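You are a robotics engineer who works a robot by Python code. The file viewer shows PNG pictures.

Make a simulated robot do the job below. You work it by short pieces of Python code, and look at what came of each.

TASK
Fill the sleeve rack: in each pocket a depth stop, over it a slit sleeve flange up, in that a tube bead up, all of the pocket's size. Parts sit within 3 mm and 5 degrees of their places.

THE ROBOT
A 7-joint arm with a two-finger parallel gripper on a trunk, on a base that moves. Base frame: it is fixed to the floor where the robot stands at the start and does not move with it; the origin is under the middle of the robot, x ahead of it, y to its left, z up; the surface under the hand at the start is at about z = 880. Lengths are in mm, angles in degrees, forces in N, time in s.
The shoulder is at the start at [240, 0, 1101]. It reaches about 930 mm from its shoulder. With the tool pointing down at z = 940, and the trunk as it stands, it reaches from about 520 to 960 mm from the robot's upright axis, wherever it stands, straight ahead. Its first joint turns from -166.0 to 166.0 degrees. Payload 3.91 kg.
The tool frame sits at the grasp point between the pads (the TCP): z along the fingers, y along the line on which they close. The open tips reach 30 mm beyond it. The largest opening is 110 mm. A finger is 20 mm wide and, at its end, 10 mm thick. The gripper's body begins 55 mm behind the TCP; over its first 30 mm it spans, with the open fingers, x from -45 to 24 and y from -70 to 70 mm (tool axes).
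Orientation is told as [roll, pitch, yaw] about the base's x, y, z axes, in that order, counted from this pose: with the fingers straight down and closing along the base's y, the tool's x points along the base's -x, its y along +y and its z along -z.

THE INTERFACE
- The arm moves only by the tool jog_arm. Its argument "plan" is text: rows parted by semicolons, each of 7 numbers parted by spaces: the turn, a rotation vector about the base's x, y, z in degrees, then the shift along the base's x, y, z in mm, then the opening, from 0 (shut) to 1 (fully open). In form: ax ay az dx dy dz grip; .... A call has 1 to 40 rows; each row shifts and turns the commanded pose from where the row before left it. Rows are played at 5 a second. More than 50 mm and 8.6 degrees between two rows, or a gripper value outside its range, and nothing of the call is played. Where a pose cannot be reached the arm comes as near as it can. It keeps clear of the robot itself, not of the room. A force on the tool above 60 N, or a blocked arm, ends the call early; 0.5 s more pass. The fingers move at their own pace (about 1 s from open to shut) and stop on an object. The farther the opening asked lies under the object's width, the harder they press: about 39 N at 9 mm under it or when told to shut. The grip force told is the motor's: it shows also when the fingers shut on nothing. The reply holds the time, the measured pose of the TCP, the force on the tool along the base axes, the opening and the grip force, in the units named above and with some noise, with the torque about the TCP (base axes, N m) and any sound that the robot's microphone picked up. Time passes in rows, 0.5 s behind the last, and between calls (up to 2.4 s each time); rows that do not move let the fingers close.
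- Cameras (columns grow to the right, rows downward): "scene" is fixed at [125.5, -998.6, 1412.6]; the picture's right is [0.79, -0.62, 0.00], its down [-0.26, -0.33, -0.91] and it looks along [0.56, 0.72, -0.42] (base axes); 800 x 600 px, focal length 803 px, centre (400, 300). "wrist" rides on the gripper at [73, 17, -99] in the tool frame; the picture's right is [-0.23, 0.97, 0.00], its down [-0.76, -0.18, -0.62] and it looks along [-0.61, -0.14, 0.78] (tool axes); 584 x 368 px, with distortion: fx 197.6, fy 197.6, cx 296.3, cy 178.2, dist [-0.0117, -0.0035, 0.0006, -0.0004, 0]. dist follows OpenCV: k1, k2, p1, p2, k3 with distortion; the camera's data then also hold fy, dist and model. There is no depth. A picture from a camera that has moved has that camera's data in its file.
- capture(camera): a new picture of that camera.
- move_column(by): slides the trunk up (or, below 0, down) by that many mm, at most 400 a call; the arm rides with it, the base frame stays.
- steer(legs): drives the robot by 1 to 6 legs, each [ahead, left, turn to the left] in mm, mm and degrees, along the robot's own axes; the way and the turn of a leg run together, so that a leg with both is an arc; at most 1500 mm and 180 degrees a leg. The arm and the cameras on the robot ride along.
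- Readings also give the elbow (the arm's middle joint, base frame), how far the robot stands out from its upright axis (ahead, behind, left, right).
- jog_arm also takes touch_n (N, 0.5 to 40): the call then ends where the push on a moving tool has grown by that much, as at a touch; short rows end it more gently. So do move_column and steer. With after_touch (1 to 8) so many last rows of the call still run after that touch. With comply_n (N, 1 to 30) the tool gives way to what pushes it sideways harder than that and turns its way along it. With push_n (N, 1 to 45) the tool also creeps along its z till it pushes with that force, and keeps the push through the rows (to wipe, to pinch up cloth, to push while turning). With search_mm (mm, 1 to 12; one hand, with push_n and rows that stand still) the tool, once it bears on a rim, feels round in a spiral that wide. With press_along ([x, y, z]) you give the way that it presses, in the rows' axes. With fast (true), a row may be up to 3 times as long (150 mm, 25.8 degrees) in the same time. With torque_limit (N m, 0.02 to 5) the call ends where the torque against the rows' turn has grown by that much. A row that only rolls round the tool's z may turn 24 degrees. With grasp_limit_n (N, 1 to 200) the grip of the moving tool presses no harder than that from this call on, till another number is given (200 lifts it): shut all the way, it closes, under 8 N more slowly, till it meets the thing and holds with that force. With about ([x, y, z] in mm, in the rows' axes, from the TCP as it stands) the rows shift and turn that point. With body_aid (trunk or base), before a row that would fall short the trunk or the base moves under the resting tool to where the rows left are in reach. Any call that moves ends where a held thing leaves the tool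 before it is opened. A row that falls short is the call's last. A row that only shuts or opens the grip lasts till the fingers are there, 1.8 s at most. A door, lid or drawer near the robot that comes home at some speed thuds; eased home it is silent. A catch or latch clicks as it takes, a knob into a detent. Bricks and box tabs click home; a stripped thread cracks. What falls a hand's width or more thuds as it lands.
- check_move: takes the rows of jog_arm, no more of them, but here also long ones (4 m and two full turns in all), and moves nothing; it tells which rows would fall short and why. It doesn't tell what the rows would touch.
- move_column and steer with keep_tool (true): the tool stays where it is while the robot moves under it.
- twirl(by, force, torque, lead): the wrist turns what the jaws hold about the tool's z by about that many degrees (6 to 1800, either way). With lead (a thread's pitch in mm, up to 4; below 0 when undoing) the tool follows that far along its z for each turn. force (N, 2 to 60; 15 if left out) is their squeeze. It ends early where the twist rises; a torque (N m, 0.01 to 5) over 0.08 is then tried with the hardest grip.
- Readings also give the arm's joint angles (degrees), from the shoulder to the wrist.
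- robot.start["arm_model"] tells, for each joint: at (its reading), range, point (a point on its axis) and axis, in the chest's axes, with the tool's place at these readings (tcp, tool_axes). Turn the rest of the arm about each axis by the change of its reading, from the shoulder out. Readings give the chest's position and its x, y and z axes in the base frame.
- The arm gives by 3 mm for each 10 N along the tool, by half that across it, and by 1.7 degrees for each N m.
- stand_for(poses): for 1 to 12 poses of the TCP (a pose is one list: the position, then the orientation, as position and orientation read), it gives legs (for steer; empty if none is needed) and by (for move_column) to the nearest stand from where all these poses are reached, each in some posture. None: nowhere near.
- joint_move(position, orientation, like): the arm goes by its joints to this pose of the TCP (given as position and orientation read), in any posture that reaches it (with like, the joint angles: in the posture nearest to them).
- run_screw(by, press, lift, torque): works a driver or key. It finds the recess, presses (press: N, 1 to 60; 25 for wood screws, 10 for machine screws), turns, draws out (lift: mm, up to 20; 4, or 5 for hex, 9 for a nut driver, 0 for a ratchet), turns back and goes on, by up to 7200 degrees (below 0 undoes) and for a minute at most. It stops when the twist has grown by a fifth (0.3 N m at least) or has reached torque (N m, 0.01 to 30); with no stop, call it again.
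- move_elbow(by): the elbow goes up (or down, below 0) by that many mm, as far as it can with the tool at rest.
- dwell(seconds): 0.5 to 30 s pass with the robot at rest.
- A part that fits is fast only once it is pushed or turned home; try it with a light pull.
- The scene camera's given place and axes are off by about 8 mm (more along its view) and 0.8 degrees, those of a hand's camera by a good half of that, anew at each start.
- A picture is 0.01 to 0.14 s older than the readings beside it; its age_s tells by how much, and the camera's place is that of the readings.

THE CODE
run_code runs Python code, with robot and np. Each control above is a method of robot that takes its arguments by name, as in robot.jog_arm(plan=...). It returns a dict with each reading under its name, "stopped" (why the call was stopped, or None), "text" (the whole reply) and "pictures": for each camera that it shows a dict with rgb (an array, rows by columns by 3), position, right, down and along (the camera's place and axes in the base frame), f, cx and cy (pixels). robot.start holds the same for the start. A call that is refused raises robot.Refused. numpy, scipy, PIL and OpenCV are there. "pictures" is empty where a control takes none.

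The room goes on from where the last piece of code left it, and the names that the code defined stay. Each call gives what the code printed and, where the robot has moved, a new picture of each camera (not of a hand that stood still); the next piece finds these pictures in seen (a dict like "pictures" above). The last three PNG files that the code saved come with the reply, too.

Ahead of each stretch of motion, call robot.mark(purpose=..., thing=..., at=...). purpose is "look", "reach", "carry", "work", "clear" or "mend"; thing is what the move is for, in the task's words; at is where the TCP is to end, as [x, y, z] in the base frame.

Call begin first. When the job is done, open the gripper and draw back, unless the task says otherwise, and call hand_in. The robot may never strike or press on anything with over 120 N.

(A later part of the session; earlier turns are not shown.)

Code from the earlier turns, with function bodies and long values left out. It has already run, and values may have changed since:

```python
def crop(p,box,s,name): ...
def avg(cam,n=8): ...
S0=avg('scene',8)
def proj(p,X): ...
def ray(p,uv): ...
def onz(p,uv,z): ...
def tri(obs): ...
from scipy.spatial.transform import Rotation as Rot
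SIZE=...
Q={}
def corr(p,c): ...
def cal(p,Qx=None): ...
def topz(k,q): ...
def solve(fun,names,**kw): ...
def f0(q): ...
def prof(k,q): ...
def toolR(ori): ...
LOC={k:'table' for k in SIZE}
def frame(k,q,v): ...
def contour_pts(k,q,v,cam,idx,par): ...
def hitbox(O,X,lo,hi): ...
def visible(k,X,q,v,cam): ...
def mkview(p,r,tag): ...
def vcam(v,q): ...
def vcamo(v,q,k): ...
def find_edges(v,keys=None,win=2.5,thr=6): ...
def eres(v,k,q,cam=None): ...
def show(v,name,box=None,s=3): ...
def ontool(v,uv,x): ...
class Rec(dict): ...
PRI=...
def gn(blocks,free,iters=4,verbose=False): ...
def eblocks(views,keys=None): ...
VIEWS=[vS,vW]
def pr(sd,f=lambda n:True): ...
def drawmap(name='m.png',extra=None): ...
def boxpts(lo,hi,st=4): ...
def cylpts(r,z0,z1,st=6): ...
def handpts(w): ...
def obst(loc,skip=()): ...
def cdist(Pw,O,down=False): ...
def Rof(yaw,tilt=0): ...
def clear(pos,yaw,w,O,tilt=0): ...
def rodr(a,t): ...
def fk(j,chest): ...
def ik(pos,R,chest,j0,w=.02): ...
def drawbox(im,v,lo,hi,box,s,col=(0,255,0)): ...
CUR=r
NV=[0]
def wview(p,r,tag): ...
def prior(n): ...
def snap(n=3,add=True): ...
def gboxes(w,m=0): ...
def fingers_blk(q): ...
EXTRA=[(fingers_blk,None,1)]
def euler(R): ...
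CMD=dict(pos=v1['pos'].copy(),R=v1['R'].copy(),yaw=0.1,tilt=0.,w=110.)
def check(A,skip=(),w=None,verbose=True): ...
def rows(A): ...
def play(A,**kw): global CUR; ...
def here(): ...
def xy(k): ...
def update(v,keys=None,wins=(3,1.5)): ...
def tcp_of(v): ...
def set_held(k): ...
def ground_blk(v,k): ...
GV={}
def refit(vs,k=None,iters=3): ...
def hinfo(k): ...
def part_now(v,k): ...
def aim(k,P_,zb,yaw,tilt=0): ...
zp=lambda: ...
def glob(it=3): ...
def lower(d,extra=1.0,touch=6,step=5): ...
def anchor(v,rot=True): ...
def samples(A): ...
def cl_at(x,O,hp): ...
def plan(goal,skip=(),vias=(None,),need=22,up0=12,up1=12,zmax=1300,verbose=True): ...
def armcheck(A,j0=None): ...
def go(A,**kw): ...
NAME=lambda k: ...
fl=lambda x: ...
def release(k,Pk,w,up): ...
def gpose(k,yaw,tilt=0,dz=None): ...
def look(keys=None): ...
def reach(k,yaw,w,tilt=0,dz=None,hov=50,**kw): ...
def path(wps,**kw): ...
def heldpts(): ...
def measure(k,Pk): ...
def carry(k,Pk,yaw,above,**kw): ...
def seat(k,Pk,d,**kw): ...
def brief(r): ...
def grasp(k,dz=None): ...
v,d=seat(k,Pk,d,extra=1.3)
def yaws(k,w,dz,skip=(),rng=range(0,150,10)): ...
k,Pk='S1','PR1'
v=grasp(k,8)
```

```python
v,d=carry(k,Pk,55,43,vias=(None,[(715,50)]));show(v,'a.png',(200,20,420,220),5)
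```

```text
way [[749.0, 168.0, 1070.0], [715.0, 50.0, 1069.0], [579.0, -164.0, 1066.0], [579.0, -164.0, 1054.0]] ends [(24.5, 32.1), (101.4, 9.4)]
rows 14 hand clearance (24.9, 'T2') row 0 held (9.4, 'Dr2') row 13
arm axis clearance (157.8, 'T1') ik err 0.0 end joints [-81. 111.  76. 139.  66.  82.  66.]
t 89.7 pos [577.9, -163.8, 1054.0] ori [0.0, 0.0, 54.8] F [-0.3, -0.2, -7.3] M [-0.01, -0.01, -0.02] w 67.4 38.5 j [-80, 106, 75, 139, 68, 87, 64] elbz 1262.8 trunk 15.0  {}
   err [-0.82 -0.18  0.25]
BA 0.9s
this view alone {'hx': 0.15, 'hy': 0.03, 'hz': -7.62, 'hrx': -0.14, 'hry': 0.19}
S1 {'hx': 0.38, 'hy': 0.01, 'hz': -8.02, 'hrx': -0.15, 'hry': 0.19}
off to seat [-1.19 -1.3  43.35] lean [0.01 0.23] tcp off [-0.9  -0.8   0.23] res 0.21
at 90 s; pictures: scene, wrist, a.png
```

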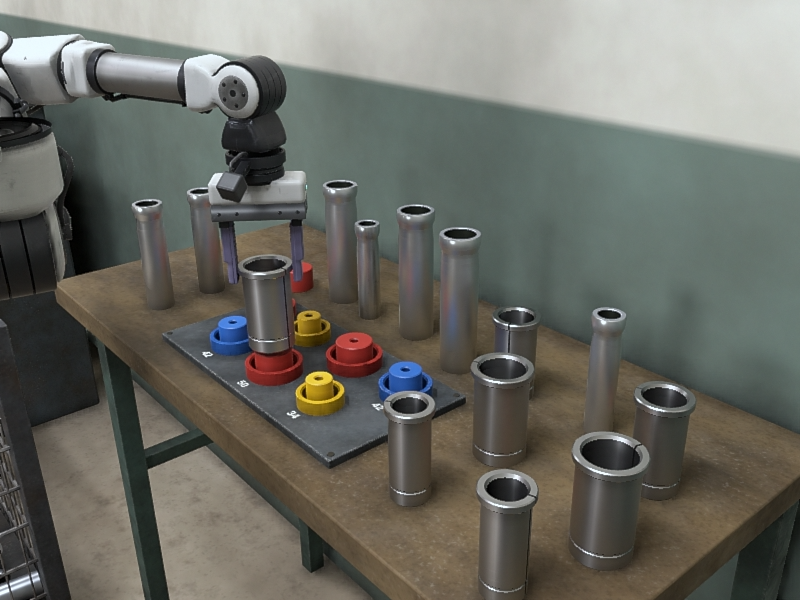

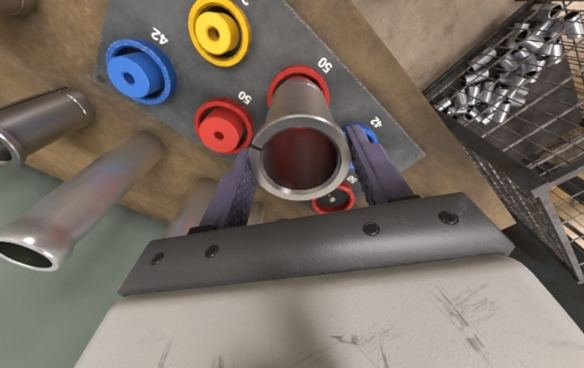

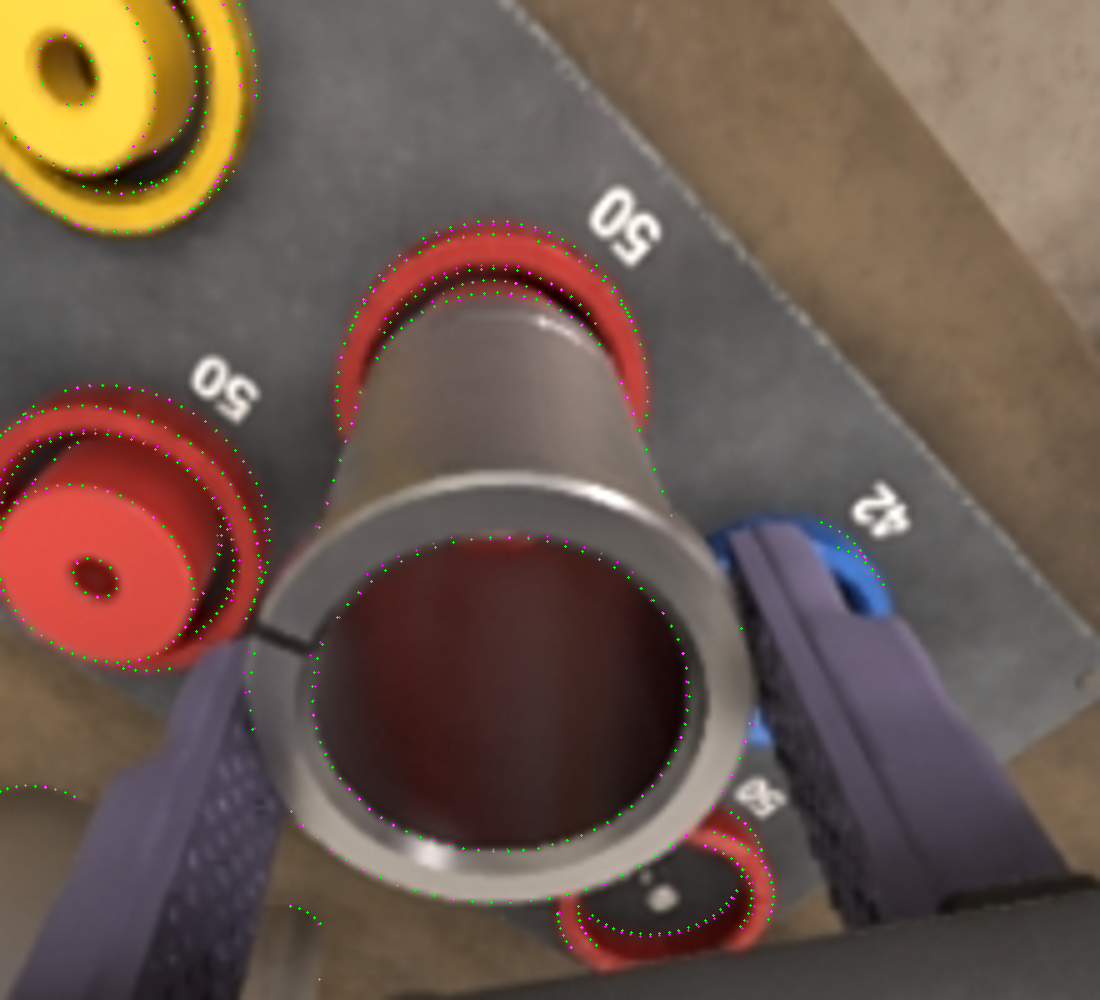

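```python
_visible=visible
def visible(k,X,q,v,cam):
    ok=_visible(k,X,q,v,cam)
    if 'arm' in v:
        O=cam['position'];D=X-O;L=np.linalg.norm(D,axis=1);D=D/L[:,None];E=v['arm']-O
        t=D@E.T;dist=np.sqrt(np.maximum((E**2).sum(1)[None]-t*t,0))
        ok&=~((dist<68)&(t<L[:,None])).any(1)
    return ok
def sview(v,n=3):
    NV[0]+=1;s=mkview(avg('scene',n),CUR,f'u{NV[0]}');s['pos'],s['R']=tcp_of(v)[:2]
    p=fk(np.array(CUR['joint angles']),np.array(CUR['chest position']))[2]
    s['arm']=np.vstack([np.linspace(p[1],p[3],15),np.linspace(p[3],p[5],15)]);return s
def scene_check(v,k,Pk):
    s=sview(v);keep={n:Q[n] for n in Q if n.startswith(k+'h')}
    for win in(2.5,1.5):
        find_edges(s,win=win)
        if k not in s['E']: print('scene: hidden');return s
        gn(eblocks([s],[k]),lambda n:n.startswith(k+'h') and n[-2:]!='hz',3)
    C,ax=part_now(v,k);print('scene alone: off',C[:2]-xy(Pk),'lean',np.degrees(ax[:2]),len(s['E'][k]['idx']));Q.update(keep)
    return s
s=scene_check(v,k,Pk);show(s,'a.png',(215,235,335,400),6)
print({n:round(Q[n],2) for n in Q if n[-2:] in('px','py','pz')})
VIEWS.append(s);sd=glob(2);pr(sd,lambda n:n in('Sh','Sro','Sri','Sfl','Dro','Dh','Pri','Pro','plate','zt','ringh') or n.startswith(k+'h') or n[0]=='w')
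C,ax=part_now(v,k);d=C-np.r_[xy(Pk),zp()];print(d,np.degrees(ax[:2]))
```

```text
scene alone: off [-1.32 -1.36] lean [-0.03  0.06] 128
{'tipz': 0.63, 'Db2px': 0.21, 'Db2py': -0.03, 'Db2pz': -0.26, 'Dr2px': -0.2, 'Dr2py': -0.46, 'Dr2pz': -0.49, 'Dr3px': 0.06, 'Dr3py': -0.48, 'Dr3pz': -0.3, 'Dy2px': -0.29, 'Dy2py': 0.12, 'Dy2pz': -0.2, 'Dy1px': -0.31, 'Dy1py': -0.21, 'Dy1pz': -0.3, 'Db1px': 0.0, 'Db1py': 0.0, 'Db1pz': 0.0}
BA 1.9s
Dh=34.77(0.05) Dro=-0.26(0.01) Pri=5.30(0.02) Pro=12.45(0.02) S1hrx=-0.15(0.12) S1hry=0.19(0.14) S1hx=0.34(0.28) S1hy=0.01(0.11) S1hz=-8.07(0.78) Sfl=8.53(0.03) Sh=109.99(0.08) Sri=0.32(0.02) Sro=4.86(0.03) plate=12.58(0.07) ringh=16.54(0.05) w0=-1.66(0.12) w1=0.31(0.53) w2=-0.02(0.60) w3=-0.12(0.02) w4=-0.37(0.02) w5=0.30(0.02) zt=879.99(0.79)
[-1.23 -1.33 43.41] [0.01 0.23]
at 90 s; pictures: a.png
```

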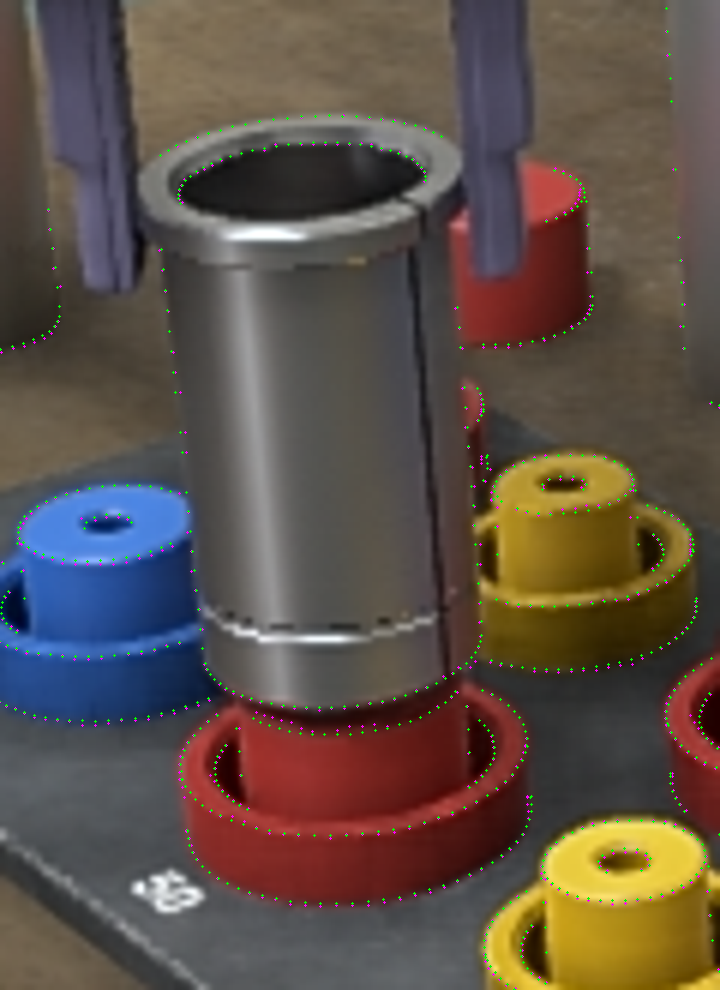

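```python
def inpocket(Pk,c): return [j for j in LOC if LOC[j]==Pk and j[0]==c][0]
def pofs(j): return np.array([Q[j+'px'],Q[j+'py'],0])
r=lower(d-.6*pofs(inpocket(Pk,'D')),extra=2.5,touch=6)
v,d=measure(k,Pk);s=scene_check(v,k,Pk);show(s,'a.png',(215,255,335,400),5)
```

```text
t 92.4 pos [579.4, -162.9, 1010.4] ori [0.3, 0.2, 54.8] F [-1.0, 0.7, -5.9] M [0.02, 0.06, 0.04] w 67.4 38.7 j [-79, 104, 82, 140, 75, 84, 63] elbz 1243.6 trunk 14.0 stopped in row 11: the force on the tool changed by as much as was ask {}
   err [0.46 0.48 2.33]
BA 1.0s
this view alone {'hx': 0.01, 'hy': 0.06, 'hz': -7.69, 'hrx': -0.11, 'hry': 0.14}
S1 {'hx': 0.25, 'hy': 0.02, 'hz': -8.07, 'hrx': -0.12, 'hry': 0.06}
off to seat [ 0.58  0.25 -0.22] lean [0.32 0.09] tcp off [ 0.91 -0.13  0.  ] res 0.2
scene alone: off [ 0.32 -0.02] lean [0.32 0.02] 88
at 92 s; pictures: scene, wrist, a.png
```

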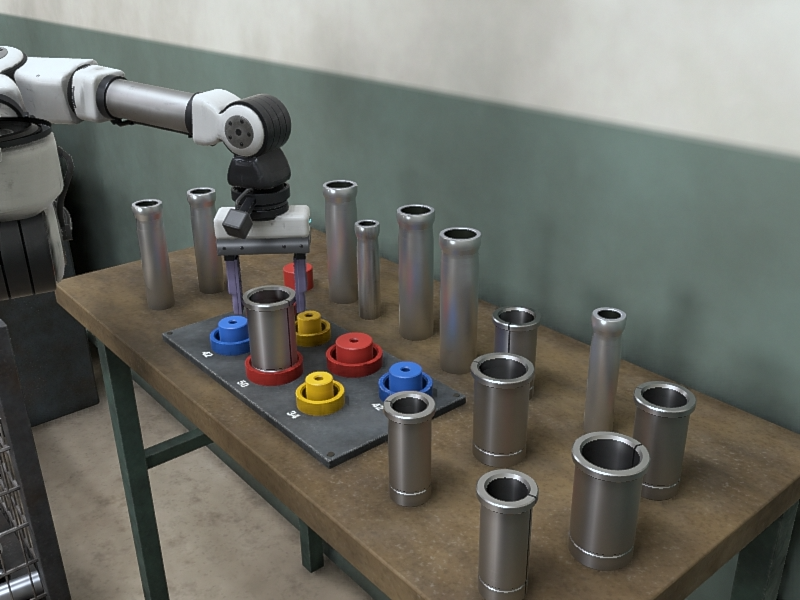

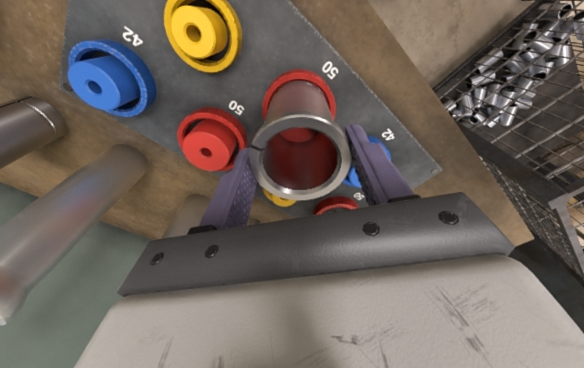

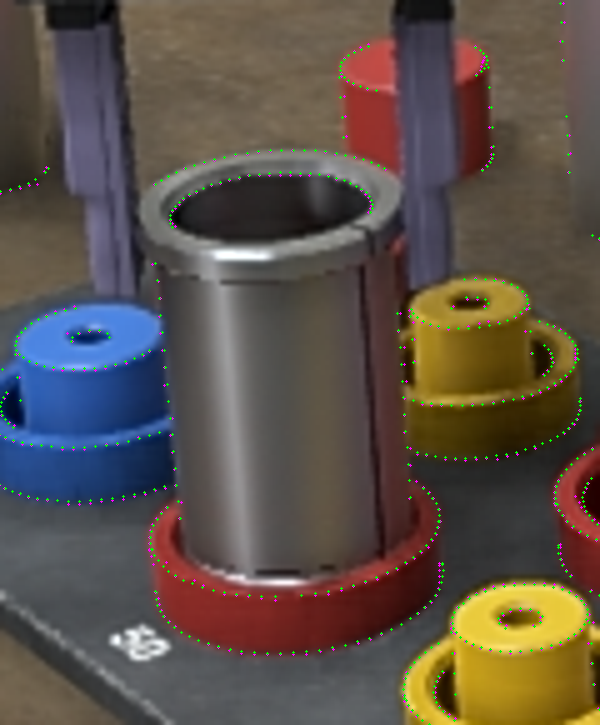

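```python
release(k,Pk,84,36)
v=reach('Dr1',77,66,vias=(None,[(700,20)]));show(v,'a.png',(0,0,584,300),2.2)
```

```text
t 94.1 pos [579.8, -162.9, 1047.3] ori [0.3, 0.2, 54.8] F [-0.1, 0.4, -1.3] M [0.04, 0.01, 0.03] w 84.6 0.0 j [-80, 106, 76, 139, 69, 87, 64] elbz 1259.1 trunk 14.0  {}
   err [-0.51  0.13  0.9 ]
way [[580.0, -163.0, 1058.0], [700.0, 20.0, 1106.0], [772.0, 85.0, 1127.0], [772.0, 85.0, 980.0]] ends [(19.4, 999), (25.5, 999)]
rows 15 hand clearance (18.4, 'S1') row 0 held (999, None) row 0
arm axis clearance (133.7, 'T3') ik err 0.0 end joints [-74.  97.  92.  88.  83.  88.  89.]
t 97.6 pos [772.3, 84.5, 981.2] ori [0.1, 0.1, 76.9] F [0.0, -0.1, -0.4] M [0.03, -0.02, -0.02] w 66.4 0.2 j [-74, 96, 92, 88, 84, 89, 89] elbz 1191.2 trunk 14.0  {}
   err [ 0.43 -0.03  0.74]
BA 1.9s
BA 1.0s
part moved in fit by [0.   0.02] tcp off [ 0.17  0.17 -0.28] res 0.15 115
grasp clearance (25.1, 'T3')
at 98 s; pictures: scene, wrist, a.png
```

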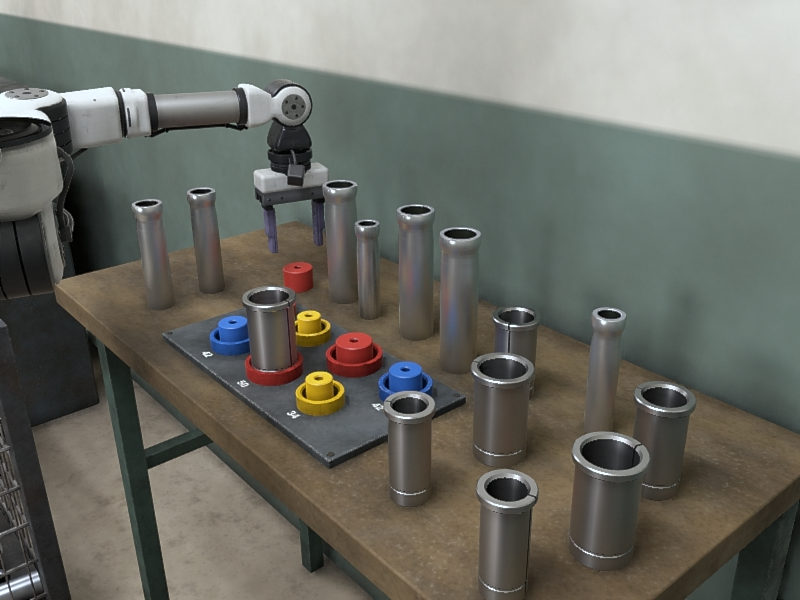

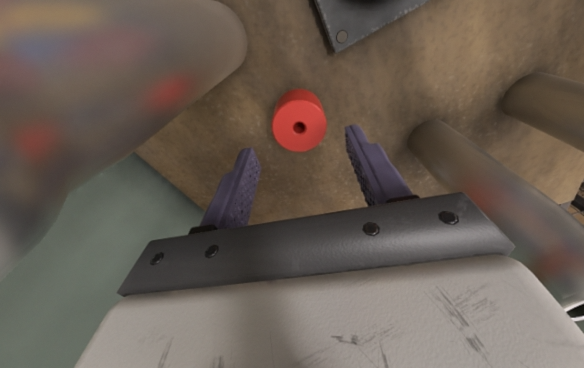

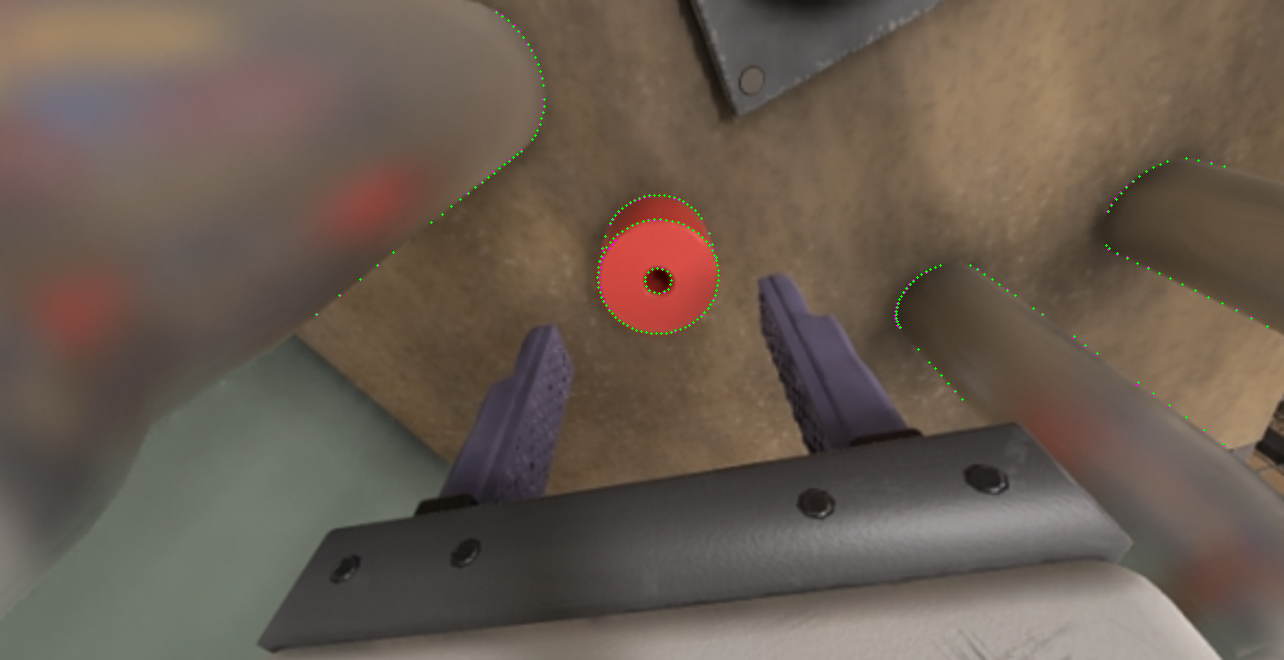

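```python
k,Pk='Dr1','PR2'
v=grasp(k)
assert abs(CUR['grip_width']-47.2)<1.5
v,d=carry(k,Pk,70,24,vias=(None,[(705,62)]));assert np.hypot(*d[:2])<3.5
v,d=seat(k,Pk,d,extra=1.5);show(v,'a.png',(200,50,420,220),3)
```

```text
rows 5 hand clearance (25.1, 'T3') row 2 held (999, None) row 0
t 100.0 pos [771.3, 83.8, 931.6] ori [0.2, 0.1, 76.9] F [-0.6, -0.1, -0.4] M [0.02, 0.04, 0.03] w 47.9 39.1 j [-73, 93, 95, 88, 87, 85, 89] elbz 1166.9 trunk 14.0  {}
   err [-0.57 -0.75  1.12]
Dr1 {'hx': 0.52, 'hy': 0.02, 'hz': -16.57, 'hrx': -0.11, 'hry': -0.4}
res 0.12 104 shift [-0.1   0.22]
way [[772.0, 84.0, 1048.0], [705.0, 62.0, 1023.0], [667.0, -4.0, 995.0], [667.0, -4.0, 968.0]] ends [(24.7, 41.4), (32.8, 7.3)]
rows 11 hand clearance (22.7, 'T3') row 6 held (7.3, 'PR2') row 10
arm axis clearance (102.8, 'T3') ik err 0.0 end joints [-86.  97.  91. 118.  84.  86.  78.]
t 102.6 pos [668.5, -5.2, 968.6] ori [0.0, 0.0, 70.2] F [-0.4, 0.5, -1.1] M [-0.03, -0.03, 0.02] w 47.9 39.0 j [-85, 97, 91, 118, 84, 86, 78] elbz 1197.0 trunk 14.0  {}
   err [ 1.06 -0.75  0.69]
BA 1.0s
this view alone {'hx': 0.42, 'hy': 0.1, 'hz': -16.3, 'hrx': -0.14, 'hry': -0.3}
Dr1 {'hx': 0.48, 'hy': 0.05, 'hz': -16.49, 'hrx': -0.13, 'hry': -0.39}
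off to seat [ 0.59 -1.07 24.37] lean [-0.23 -0.29] tcp off [ 0.65 -1.01  0.29] res 0.1
t 104.2 pos [667.9, -3.9, 943.3] ori [-0.2, 0.0, 70.3] F [2.9, -1.5, 3.9] M [-0.03, -0.06, 0.02] w 47.9 39.2 j [-85, 96, 94, 118, 87, 84, 78] elbz 1182.7 trunk 14.0  {}
   err [0.4  0.49 0.97]
BA 1.0s
this view alone {'hx': 0.32, 'hy': 0.09, 'hz': -16.12, 'hrx': -0.0, 'hry': -0.4}
Dr1 {'hx': 0.46, 'hy': 0.05, 'hz': -16.38, 'hrx': -0.06, 'hry': -0.47}
off to seat [-0.45  0.55 -0.06] lean [-0.4  -0.41] tcp off [-0.56  0.49  1.33] res 0.11
at 104 s; pictures: scene, wrist, a.png
```

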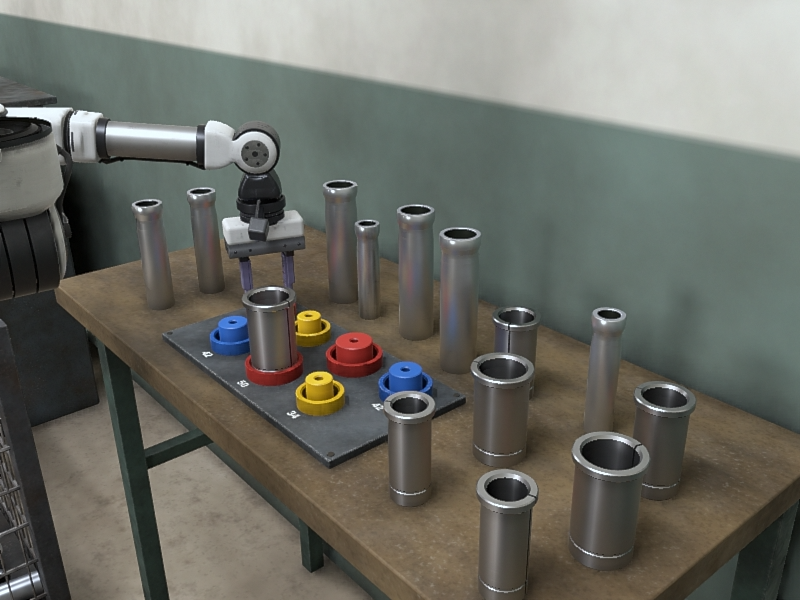

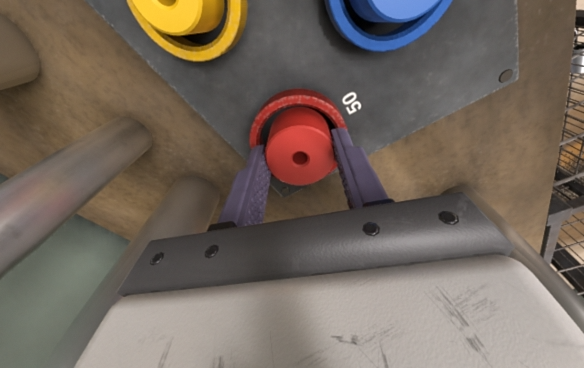

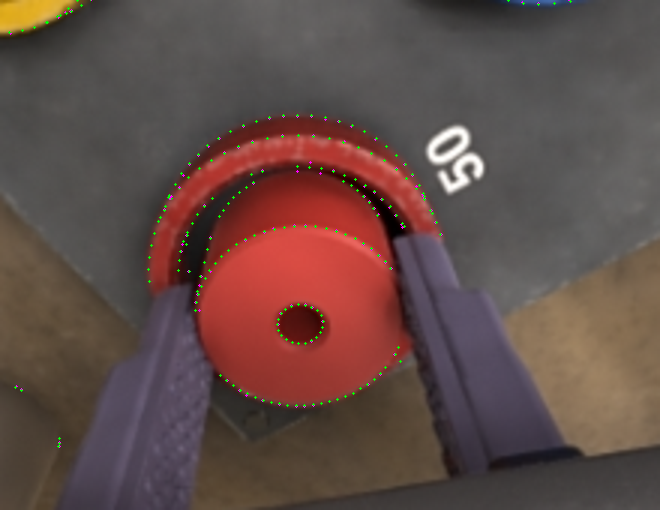

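```python
def rel(k,Pk,w,up,d):
    release(k,Pk,w,up)
    for n,x in zip(('px','py'),d[:2]): Q[k+n]=float(x)*.7;PRI[k+n]=(float(x)*.7,.4)
rel(k,Pk,66,30,d)
k,Pk='S3','PR2'
v=reach(k,50,86,dz=8,hov=42)
v=grasp(k,8);show(v,'a.png',(200,50,420,220),3)
```

```text
t 106.2 pos [667.4, -4.2, 972.1] ori [-0.1, 0.0, 70.3] F [-0.5, -0.3, 0.4] M [-0.01, -0.01, -0.02] w 65.9 0.0 j [-86, 98, 91, 118, 84, 86, 78] elbz 1199.3 trunk 14.0  {}
   err [ 0.47 -0.3  -1.56]
way [[667.0, -4.0, 1046.0], [687.0, -469.0, 1052.0], [687.0, -469.0, 1040.0]] ends [(21.8, 999), (25.8, 999)]
rows 16 hand clearance (18.6, 'S1') row 7 held (999, None) row 0
arm axis clearance (170.4, 'T1') ik err 0.0 end joints [-20. 108.  90. 104.  73.  86.  46.]
t 109.9 pos [687.7, -468.3, 1039.5] ori [0.3, -0.2, 50.2] F [0.2, 0.4, -0.6] M [0.0, 0.01, 0.02] w 85.8 0.1 j [-20, 107, 90, 104, 73, 86, 46] elbz 1259.3 trunk 14.0  {}
   err [ 0.35  1.07 -0.53]
BA 2.2s
BA 1.1s
part moved in fit by [ 0.01 -0.04] tcp off [ 0.08  1.43 -1.16] res 0.18 133
grasp clearance (52.2, 'S4')
rows 4 hand clearance (52.2, 'S4') row 3 held (999, None) row 0
t 112.1 pos [686.8, -470.0, 997.2] ori [-0.2, 0.3, 49.5] F [-0.4, -0.6, 0.3] M [0.05, 0.07, 0.03] w 67.5 39.3 j [-19, 104, 94, 106, 77, 82, 46] elbz 1240.6 trunk 14.0  {}
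   err [-0.56 -0.58 -0.85]
S3 {'hx': 0.01, 'hy': 0.12, 'hz': -7.36, 'hrx': -0.17, 'hry': -0.85}
res 0.18 120 shift [0.91 0.26]
at 112 s; pictures: scene, wrist, a.png
```

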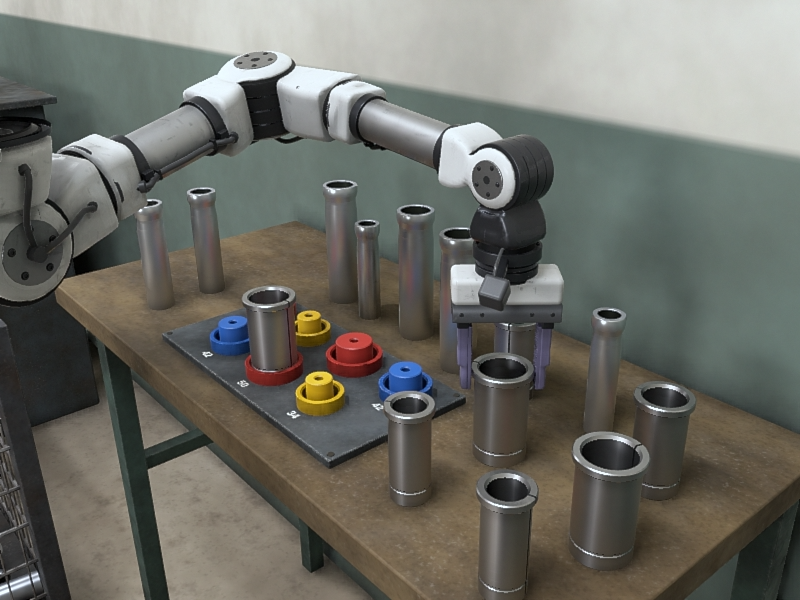

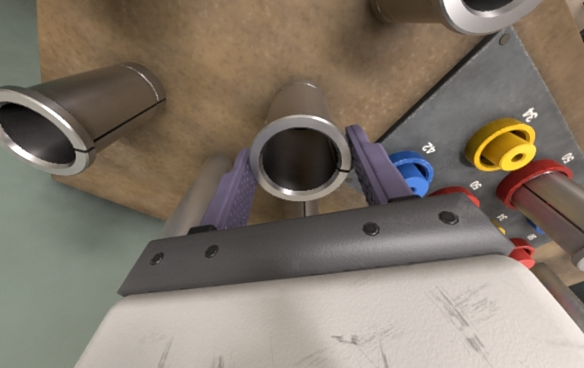

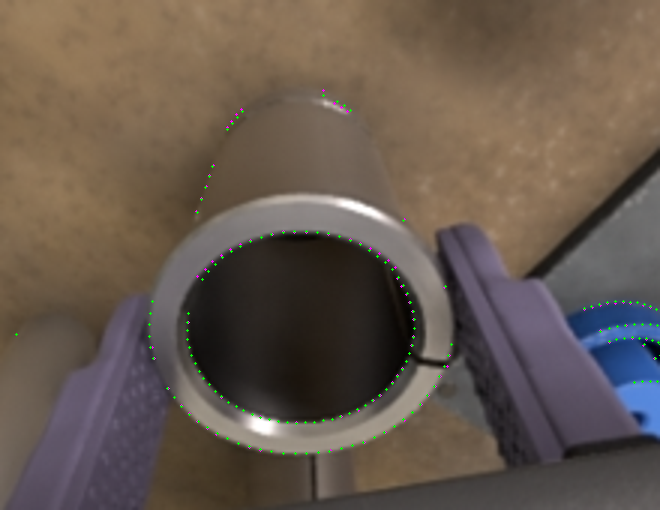

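```python
def ground_blk(v,k):
    def f(q):
        c0=cal(v['p'],q);c1=corr(c0,[q[f"{v['tag']}_{i}"] for i in range(6)])
        D=np.stack([c1['right'],c1['down'],c1['along']],1)@np.stack([c0['right'],c0['down'],c0['along']],1).T
        C,R=frame(k,q,v);C=c1['position']+D@(C-c0['position']);a=np.degrees(D@R[:,2])
        return np.array([(C[2]-q['zt'])/.15,q[k+'hy']/.25,a[0]/.25,a[1]/.25])
    return (f,None,1)
EXTRA[-1]=ground_blk(v,k);refit([v],k);hinfo(k)
def anchor(v,rot=True):
    p,R,_,_=tcp_of(v);CMD['pos']=p.copy()
    g=.3 if rot else 0
    CMD['R']=Rot.from_rotvec(g*Rot.from_matrix(R@CMD['R'].T).as_rotvec()).as_matrix()@CMD['R']
anchor(v)
SV=[None]
def measure(k,Pk):
    v=snap();update(v);seatp=np.r_[xy(Pk),zp()+(Q['Dh'] if k[0]=='T' else 0)]
    refit([GV[k],v],k);C,ax=part_now(v,k);print('wrist: off',C-seatp,'lean',np.degrees(ax[:2]))
    s=scene_check(v,k,Pk);SV[0]=s;VIEWS.append(s)
    glob(1);s['pos'],s['R']=tcp_of(v)[:2];find_edges(v,win=1.2);refit([GV[k],v,s],k);hinfo(k)
    C,ax=part_now(v,k);d=C-np.r_[xy(Pk),zp()+(Q['Dh'] if k[0]=='T' else 0)]
    print('BOTH: off to seat',d,'lean',np.degrees(ax[:2]),'tcp off',tcp_of(v)[0]-CMD['pos'],'res',np.median(abs(eres(v,k,Q))).round(2));anchor(v,False)
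    return v,d
def sbox(Pk,H=200):
    u=proj(cal(S0),np.r_[xy(Pk),zp()]);return (int(u[0])-70,int(u[1])-H,int(u[0])+70,int(u[1])+25)
def seat(k,Pk,d,**kw):
    t=.6*pofs(inpocket(Pk,'D')) if k[0]=='S' else pofs(inpocket(Pk,'S'))
    r=lower((d-t)*[.88,.88,1],**kw);v,d=measure(k,Pk);show(SV[0],'b.png',sbox(Pk,130 if k[0]=='S' else 210),4)
    if abs(d[2])>1.2 or np.hypot(*d[:2])>1.6: show(v,'a.png',(200,50,420,220),5);raise RuntimeError('not seated')
    return v,d
v,d=carry(k,Pk,60,45,vias=(None,[(690,-190)]));assert np.hypot(*d[:2])<3.5
v,d=seat(k,Pk,d,extra=2.5)
```

```text
S3 {'hx': 0.07, 'hy': 0.07, 'hz': -7.3, 'hrx': 0.1, 'hry': -0.47}
way [[687.0, -470.0, 1069.0], [668.0, -5.0, 1067.0], [668.0, -5.0, 1055.0]] ends [(54.5, 65.5), (63.7, 10.9)]
rows 16 hand clearance (37.9, 'T6') row 7 held (10.9, 'Dr1') row 15
arm axis clearance (191.0, 'T6') ik err 0.0 end joints [-85. 100.  79. 115.  77.  95.  88.]
t 115.9 pos [669.9, -3.6, 1053.0] ori [-0.3, 0.2, 59.8] F [-0.8, -0.1, -7.8] M [0.0, 0.01, -0.01] w 67.4 38.9 j [-85, 100, 80, 115, 77, 94, 89] elbz 1223.3 trunk 14.0  {}
   err [ 2.36  1.11 -1.89]
wrist: off [ 1.68  0.28 43.24] lean [-0.13 -0.15]
scene alone: off [ 1.28 -0.95] lean [-0.03  0.16] 77
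BA 1.2s
S3 {'hx': -0.0, 'hy': 0.05, 'hz': -7.28, 'hrx': 0.12, 'hry': -0.36}
BOTH: off to seat [ 1.77  0.26 43.12] lean [-0.15 -0.1 ] tcp off [ 1.75  1.06 -1.92] res 0.25
t 118.4 pos [666.6, -5.4, 1009.5] ori [-0.4, 0.3, 59.7] F [1.1, -0.2, -6.4] M [-0.06, -0.05, -0.01] w 67.4 38.9 j [-86, 97, 85, 117, 81, 91, 88] elbz 1199.9 trunk 14.0  {}
   err [-0.86 -1.72  2.16]
wrist: off [-0.43 -0.21 -0.15] lean [-0.39 -0.26]
scene alone: off [-0.47 -0.96] lean [-0.25  0.2 ] 69
BA 1.3s
S3 {'hx': 0.02, 'hy': 0.04, 'hz': -7.34, 'hrx': 0.12, 'hry': -0.6}
BOTH: off to seat [-0.36 -0.21 -0.22] lean [-0.4  -0.24] tcp off [-0.85 -0.72  2.31] res 0.22
at 118 s; pictures: scene, wrist, b.png
```

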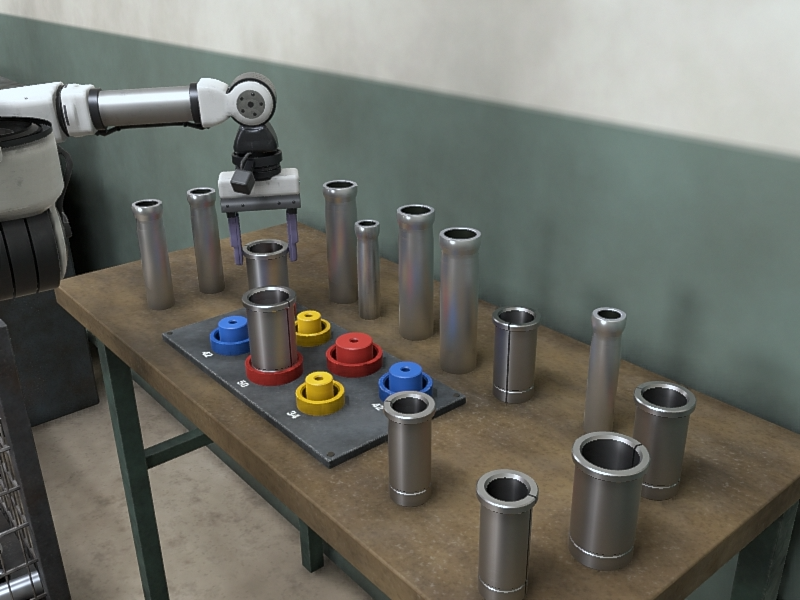

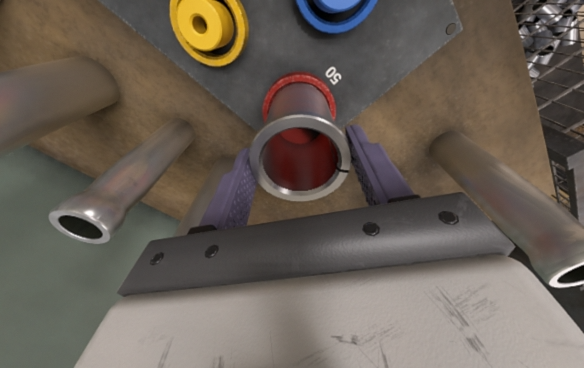

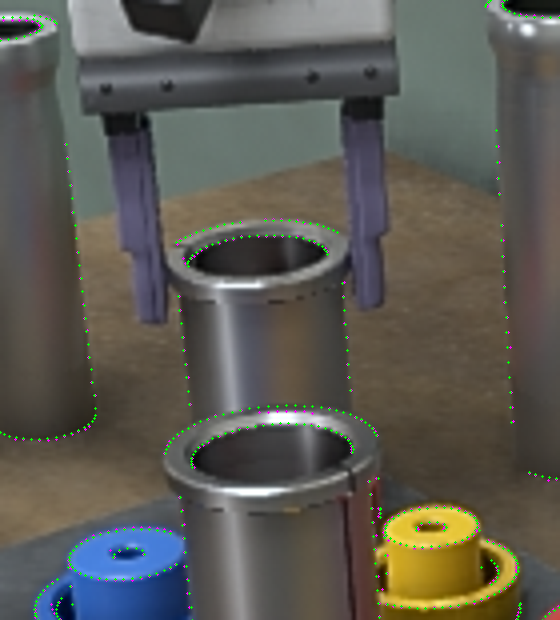

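```python
rel(k,Pk,84,36,d)
k,Pk='S2','PB1'
v=reach(k,83,78,dz=8,hov=42,vias=(None,[(690,-330)]))
v=grasp(k,8)
assert abs(CUR['grip_width']-59.4)<2.5 and abs(Q[k+'hx'])<3
v,d=carry(k,Pk,65,45,vias=(None,[(690,-340)],[(685,-340),(680,-125)]));assert np.hypot(*d[:2])<3.5
v,d=seat(k,Pk,d,extra=2.5)
```

```text
t 120.1 pos [667.1, -4.3, 1045.4] ori [-0.4, 0.3, 59.7] F [0.5, -0.2, 1.4] M [0.04, 0.03, -0.01] w 84.5 0.0 j [-86, 99, 81, 116, 77, 94, 89] elbz 1218.1 trunk 14.0  {}
   err [ 0.49  0.1  -0.26]
way [[667.0, -4.0, 1058.0], [690.0, -330.0, 1108.0], [794.0, -389.0, 1127.0], [794.0, -389.0, 1040.0]] ends [(18.9, 999), (25.8, 999)]
rows 16 hand clearance (17.6, 'S3') row 0 held (999, None) row 0
arm axis clearance (181.0, 'T6') ik err 0.0 end joints [-26. 108.  94.  91.  72.  85.  33.]
t 123.8 pos [792.3, -389.9, 1039.9] ori [-0.1, -0.1, 82.9] F [0.0, -0.2, 0.3] M [0.0, 0.02, -0.01] w 78.8 0.0 j [-26, 106, 92, 91, 74, 88, 32] elbz 1248.3 trunk 14.0  {}
   err [-1.29 -0.88 -0.11]
BA 2.6s
BA 1.3s
part moved in fit by [-0.09 -0.03] tcp off [-0.36 -0.28 -0.39] res 0.16 122
grasp clearance (26.1, 'T6')
rows 4 hand clearance (26.1, 'T6') row 2 held (999, None) row 0
t 126.0 pos [794.1, -389.4, 997.7] ori [-0.1, 0.3, 82.9] F [-0.8, 1.0, 0.4] M [0.0, -0.03, 0.01] w 59.7 39.2 j [-26, 103, 95, 92, 77, 84, 32] elbz 1228.3 trunk 14.0  {}
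   err [ 0.6  -0.35 -0.32]
S2 {'hx': 0.33, 'hy': 0.03, 'hz': -8.18, 'hrx': 0.15, 'hry': -0.35}
res 0.26 137 shift [-0.    0.29]
way [[794.0, -389.0, 1070.0], [685.0, -340.0, 1070.0], [680.0, -125.0, 1068.0], [577.0, -59.0, 1068.0], [577.0, -59.0, 1056.0]] ends [(26.2, 42.6), (54.3, 11.0)]
rows 16 hand clearance (26.2, 'T6') row 0 held (11.0, 'Db1') row 15
arm axis clearance (151.7, 'T6') ik err 0.0 end joints [-93.  97.  73. 135.  73.  97.  72.]
t 129.5 pos [576.2, -59.6, 1058.0] ori [0.0, 0.1, 65.1] F [-0.1, -0.2, -6.7] M [-0.04, -0.01, -0.04] w 59.7 39.0 j [-93, 98, 73, 134, 72, 96, 72] elbz 1212.0 trunk 14.0  {}
   err [-0.5  -0.29  2.26]
wrist: off [-0.2  -1.32 47.49] lean [-0.   -0.33]
scene alone: off [-0.82 -2.59] lean [-0.06 -0.11] 90
BA 1.4s
S2 {'hx': 0.33, 'hy': 0.03, 'hz': -8.39, 'hrx': 0.19, 'hry': -0.26}
BOTH: off to seat [-0.18 -1.16 47.18] lean [ 0.04 -0.29] tcp off [-0.1  -0.97  2.32] res 0.23
t 132.5 pos [576.7, -58.4, 1010.2] ori [0.0, 0.1, 65.1] F [-0.3, 0.4, -5.6] M [-0.03, 0.01, 0.01] w 59.7 38.9 j [-94, 95, 80, 136, 80, 93, 72] elbz 1189.3 trunk 15.0 stopped in row 12: the force on the tool changed by as much as was ask {}
   err [-0.12  1.11  1.82]
wrist: off [ 0.4   0.37 -0.26] lean [-0.02 -0.38]
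scene alone: off [ 0.23 -0.58] lean [-0.06  0.09] 67
BA 1.5s
S2 {'hx': 0.26, 'hy': 0.03, 'hz': -8.31, 'hrx': 0.15, 'hry': -0.37}
BOTH: off to seat [ 0.48  0.43 -0.43] lean [-0.02 -0.34] tcp off [ 0.48 -0.32  0.18] res 0.21
at 133 s; pictures: scene, wrist, b.png
```

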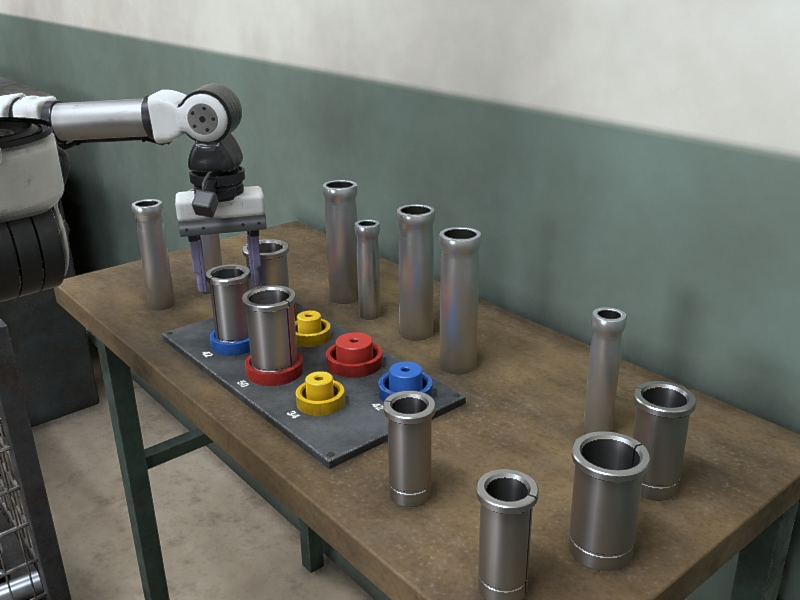

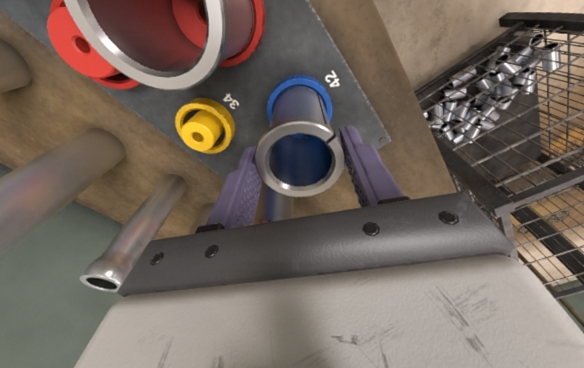

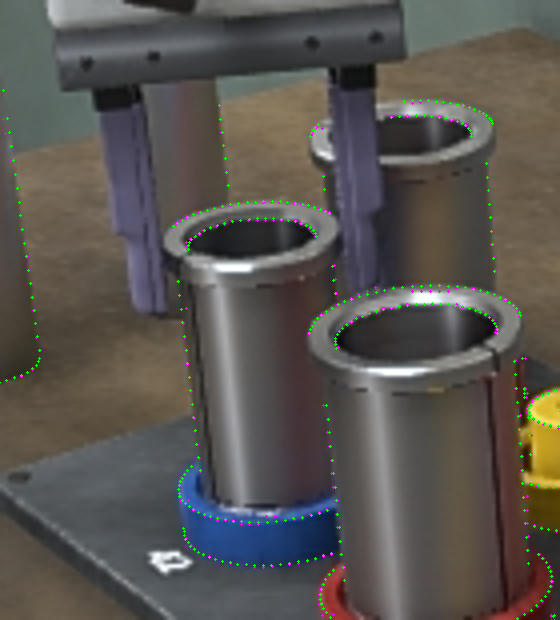

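```python
rel(k,Pk,74,36,d)
k,Pk='S4','PY2'
v=reach(k,62,74,dz=8,hov=42)
v=grasp(k,8)
assert abs(CUR['grip_width']-51.5)<2.5 and abs(Q[k+'hx'])<3
v,d=carry(k,Pk,60,45,vias=(None,[(675,-220)]));assert np.hypot(*d[:2])<3.5
v,d=seat(k,Pk,d,extra=2.5)
```

```text
t 134.3 pos [577.1, -56.6, 1047.4] ori [0.0, 0.0, 65.1] F [0.3, -0.1, -0.5] M [0.04, 0.02, 0.01] w 73.6 0.2 j [-94, 97, 75, 134, 74, 96, 72] elbz 1210.4 trunk 15.0  {}
   err [-0.08  2.12  1.02]
way [[577.0, -59.0, 1058.0], [563.0, -463.0, 1052.0], [563.0, -463.0, 1040.0]] ends [(19.2, 999), (26.6, 999)]
rows 12 hand clearance (17.4, 'S2') row 0 held (999, None) row 0
arm axis clearance (239.5, 'T1') ik err 0.0 end joints [-22. 113.  87. 124.  69.  80.  17.]
t 137.1 pos [562.0, -464.3, 1040.4] ori [0.0, -0.1, 61.9] F [0.4, -0.1, -0.4] M [-0.01, 0.0, -0.03] w 73.6 0.1 j [-21, 107, 84, 124, 72, 86, 15] elbz 1263.4 trunk 15.0  {}
   err [-0.59 -0.9   0.44]
BA 2.9s
BA 1.5s
part moved in fit by [ 0.02 -0.02] tcp off [-0.41  0.32  0.58] res 0.19 110
grasp clearance (112.1, 'S5')
rows 4 hand clearance (112.1, 'S5') row 1 held (999, None) row 0
t 139.4 pos [563.2, -462.2, 999.0] ori [-0.2, -0.1, 61.9] F [-1.1, 0.1, 0.0] M [-0.03, -0.04, -0.01] w 51.7 39.5 j [-20, 105, 89, 126, 78, 82, 14] elbz 1243.5 trunk 15.0  {}
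   err [0.59 1.22 1.04]
S4 {'hx': -0.57, 'hy': -0.01, 'hz': -8.24, 'hrx': 0.09, 'hry': -0.09}
res 0.23 124 shift [ 0.31 -0.17]
way [[563.0, -463.0, 1070.0], [675.0, -220.0, 1068.0], [670.0, -108.0, 1068.0], [670.0, -108.0, 1056.0]] ends [(113.3, 999), (47.9, 11.0)]
rows 14 hand clearance (42.3, 'S1') row 10 held (11.0, 'Dy1') row 13
arm axis clearance (191.2, 'T1') ik err 0.0 end joints [-74.  96.  76. 121.  77.  99.  71.]
t 142.9 pos [669.9, -108.0, 1053.7] ori [-0.3, 0.4, 59.8] F [0.1, -0.1, -5.4] M [-0.04, -0.03, 0.02] w 51.7 38.7 j [-74, 96, 76, 121, 77, 98, 71] elbz 1199.2 trunk 15.0  {}
   err [-0.38  0.49 -2.05]
wrist: off [-1.85 -0.63 43.05] lean [0.26 0.37]
scene alone: off [-2.28 -1.69] lean [0.16 0.43] 78
BA 1.6s
S4 {'hx': -0.61, 'hy': -0.0, 'hz': -8.23, 'hrx': 0.21, 'hry': 0.06}
BOTH: off to seat [-1.77 -0.61 42.71] lean [0.22 0.38] tcp off [-1.39  0.44 -2.32] res 0.21
t 145.3 pos [671.6, -108.6, 1011.2] ori [0.0, 0.3, 59.8] F [-1.7, 0.5, -3.1] M [0.13, 0.09, 0.01] w 51.7 39.0 j [-74, 93, 82, 123, 83, 95, 71] elbz 1177.0 trunk 15.0  {}
   err [ 1.39 -0.98  2.98]
wrist: off [ 0.56 -0.3  -0.22] lean [0.31 0.  ]
scene alone: off [ 0.34 -1.16] lean [0.26 0.22] 53
BA 1.7s
S4 {'hx': -0.62, 'hy': 0.02, 'hz': -8.3, 'hrx': 0.17, 'hry': -0.13}
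BOTH: off to seat [ 0.63 -0.25 -0.42] lean [0.29 0.01] tcp off [ 1.29 -0.8   2.14] res 0.2
at 145 s; pictures: scene, wrist, b.png
```

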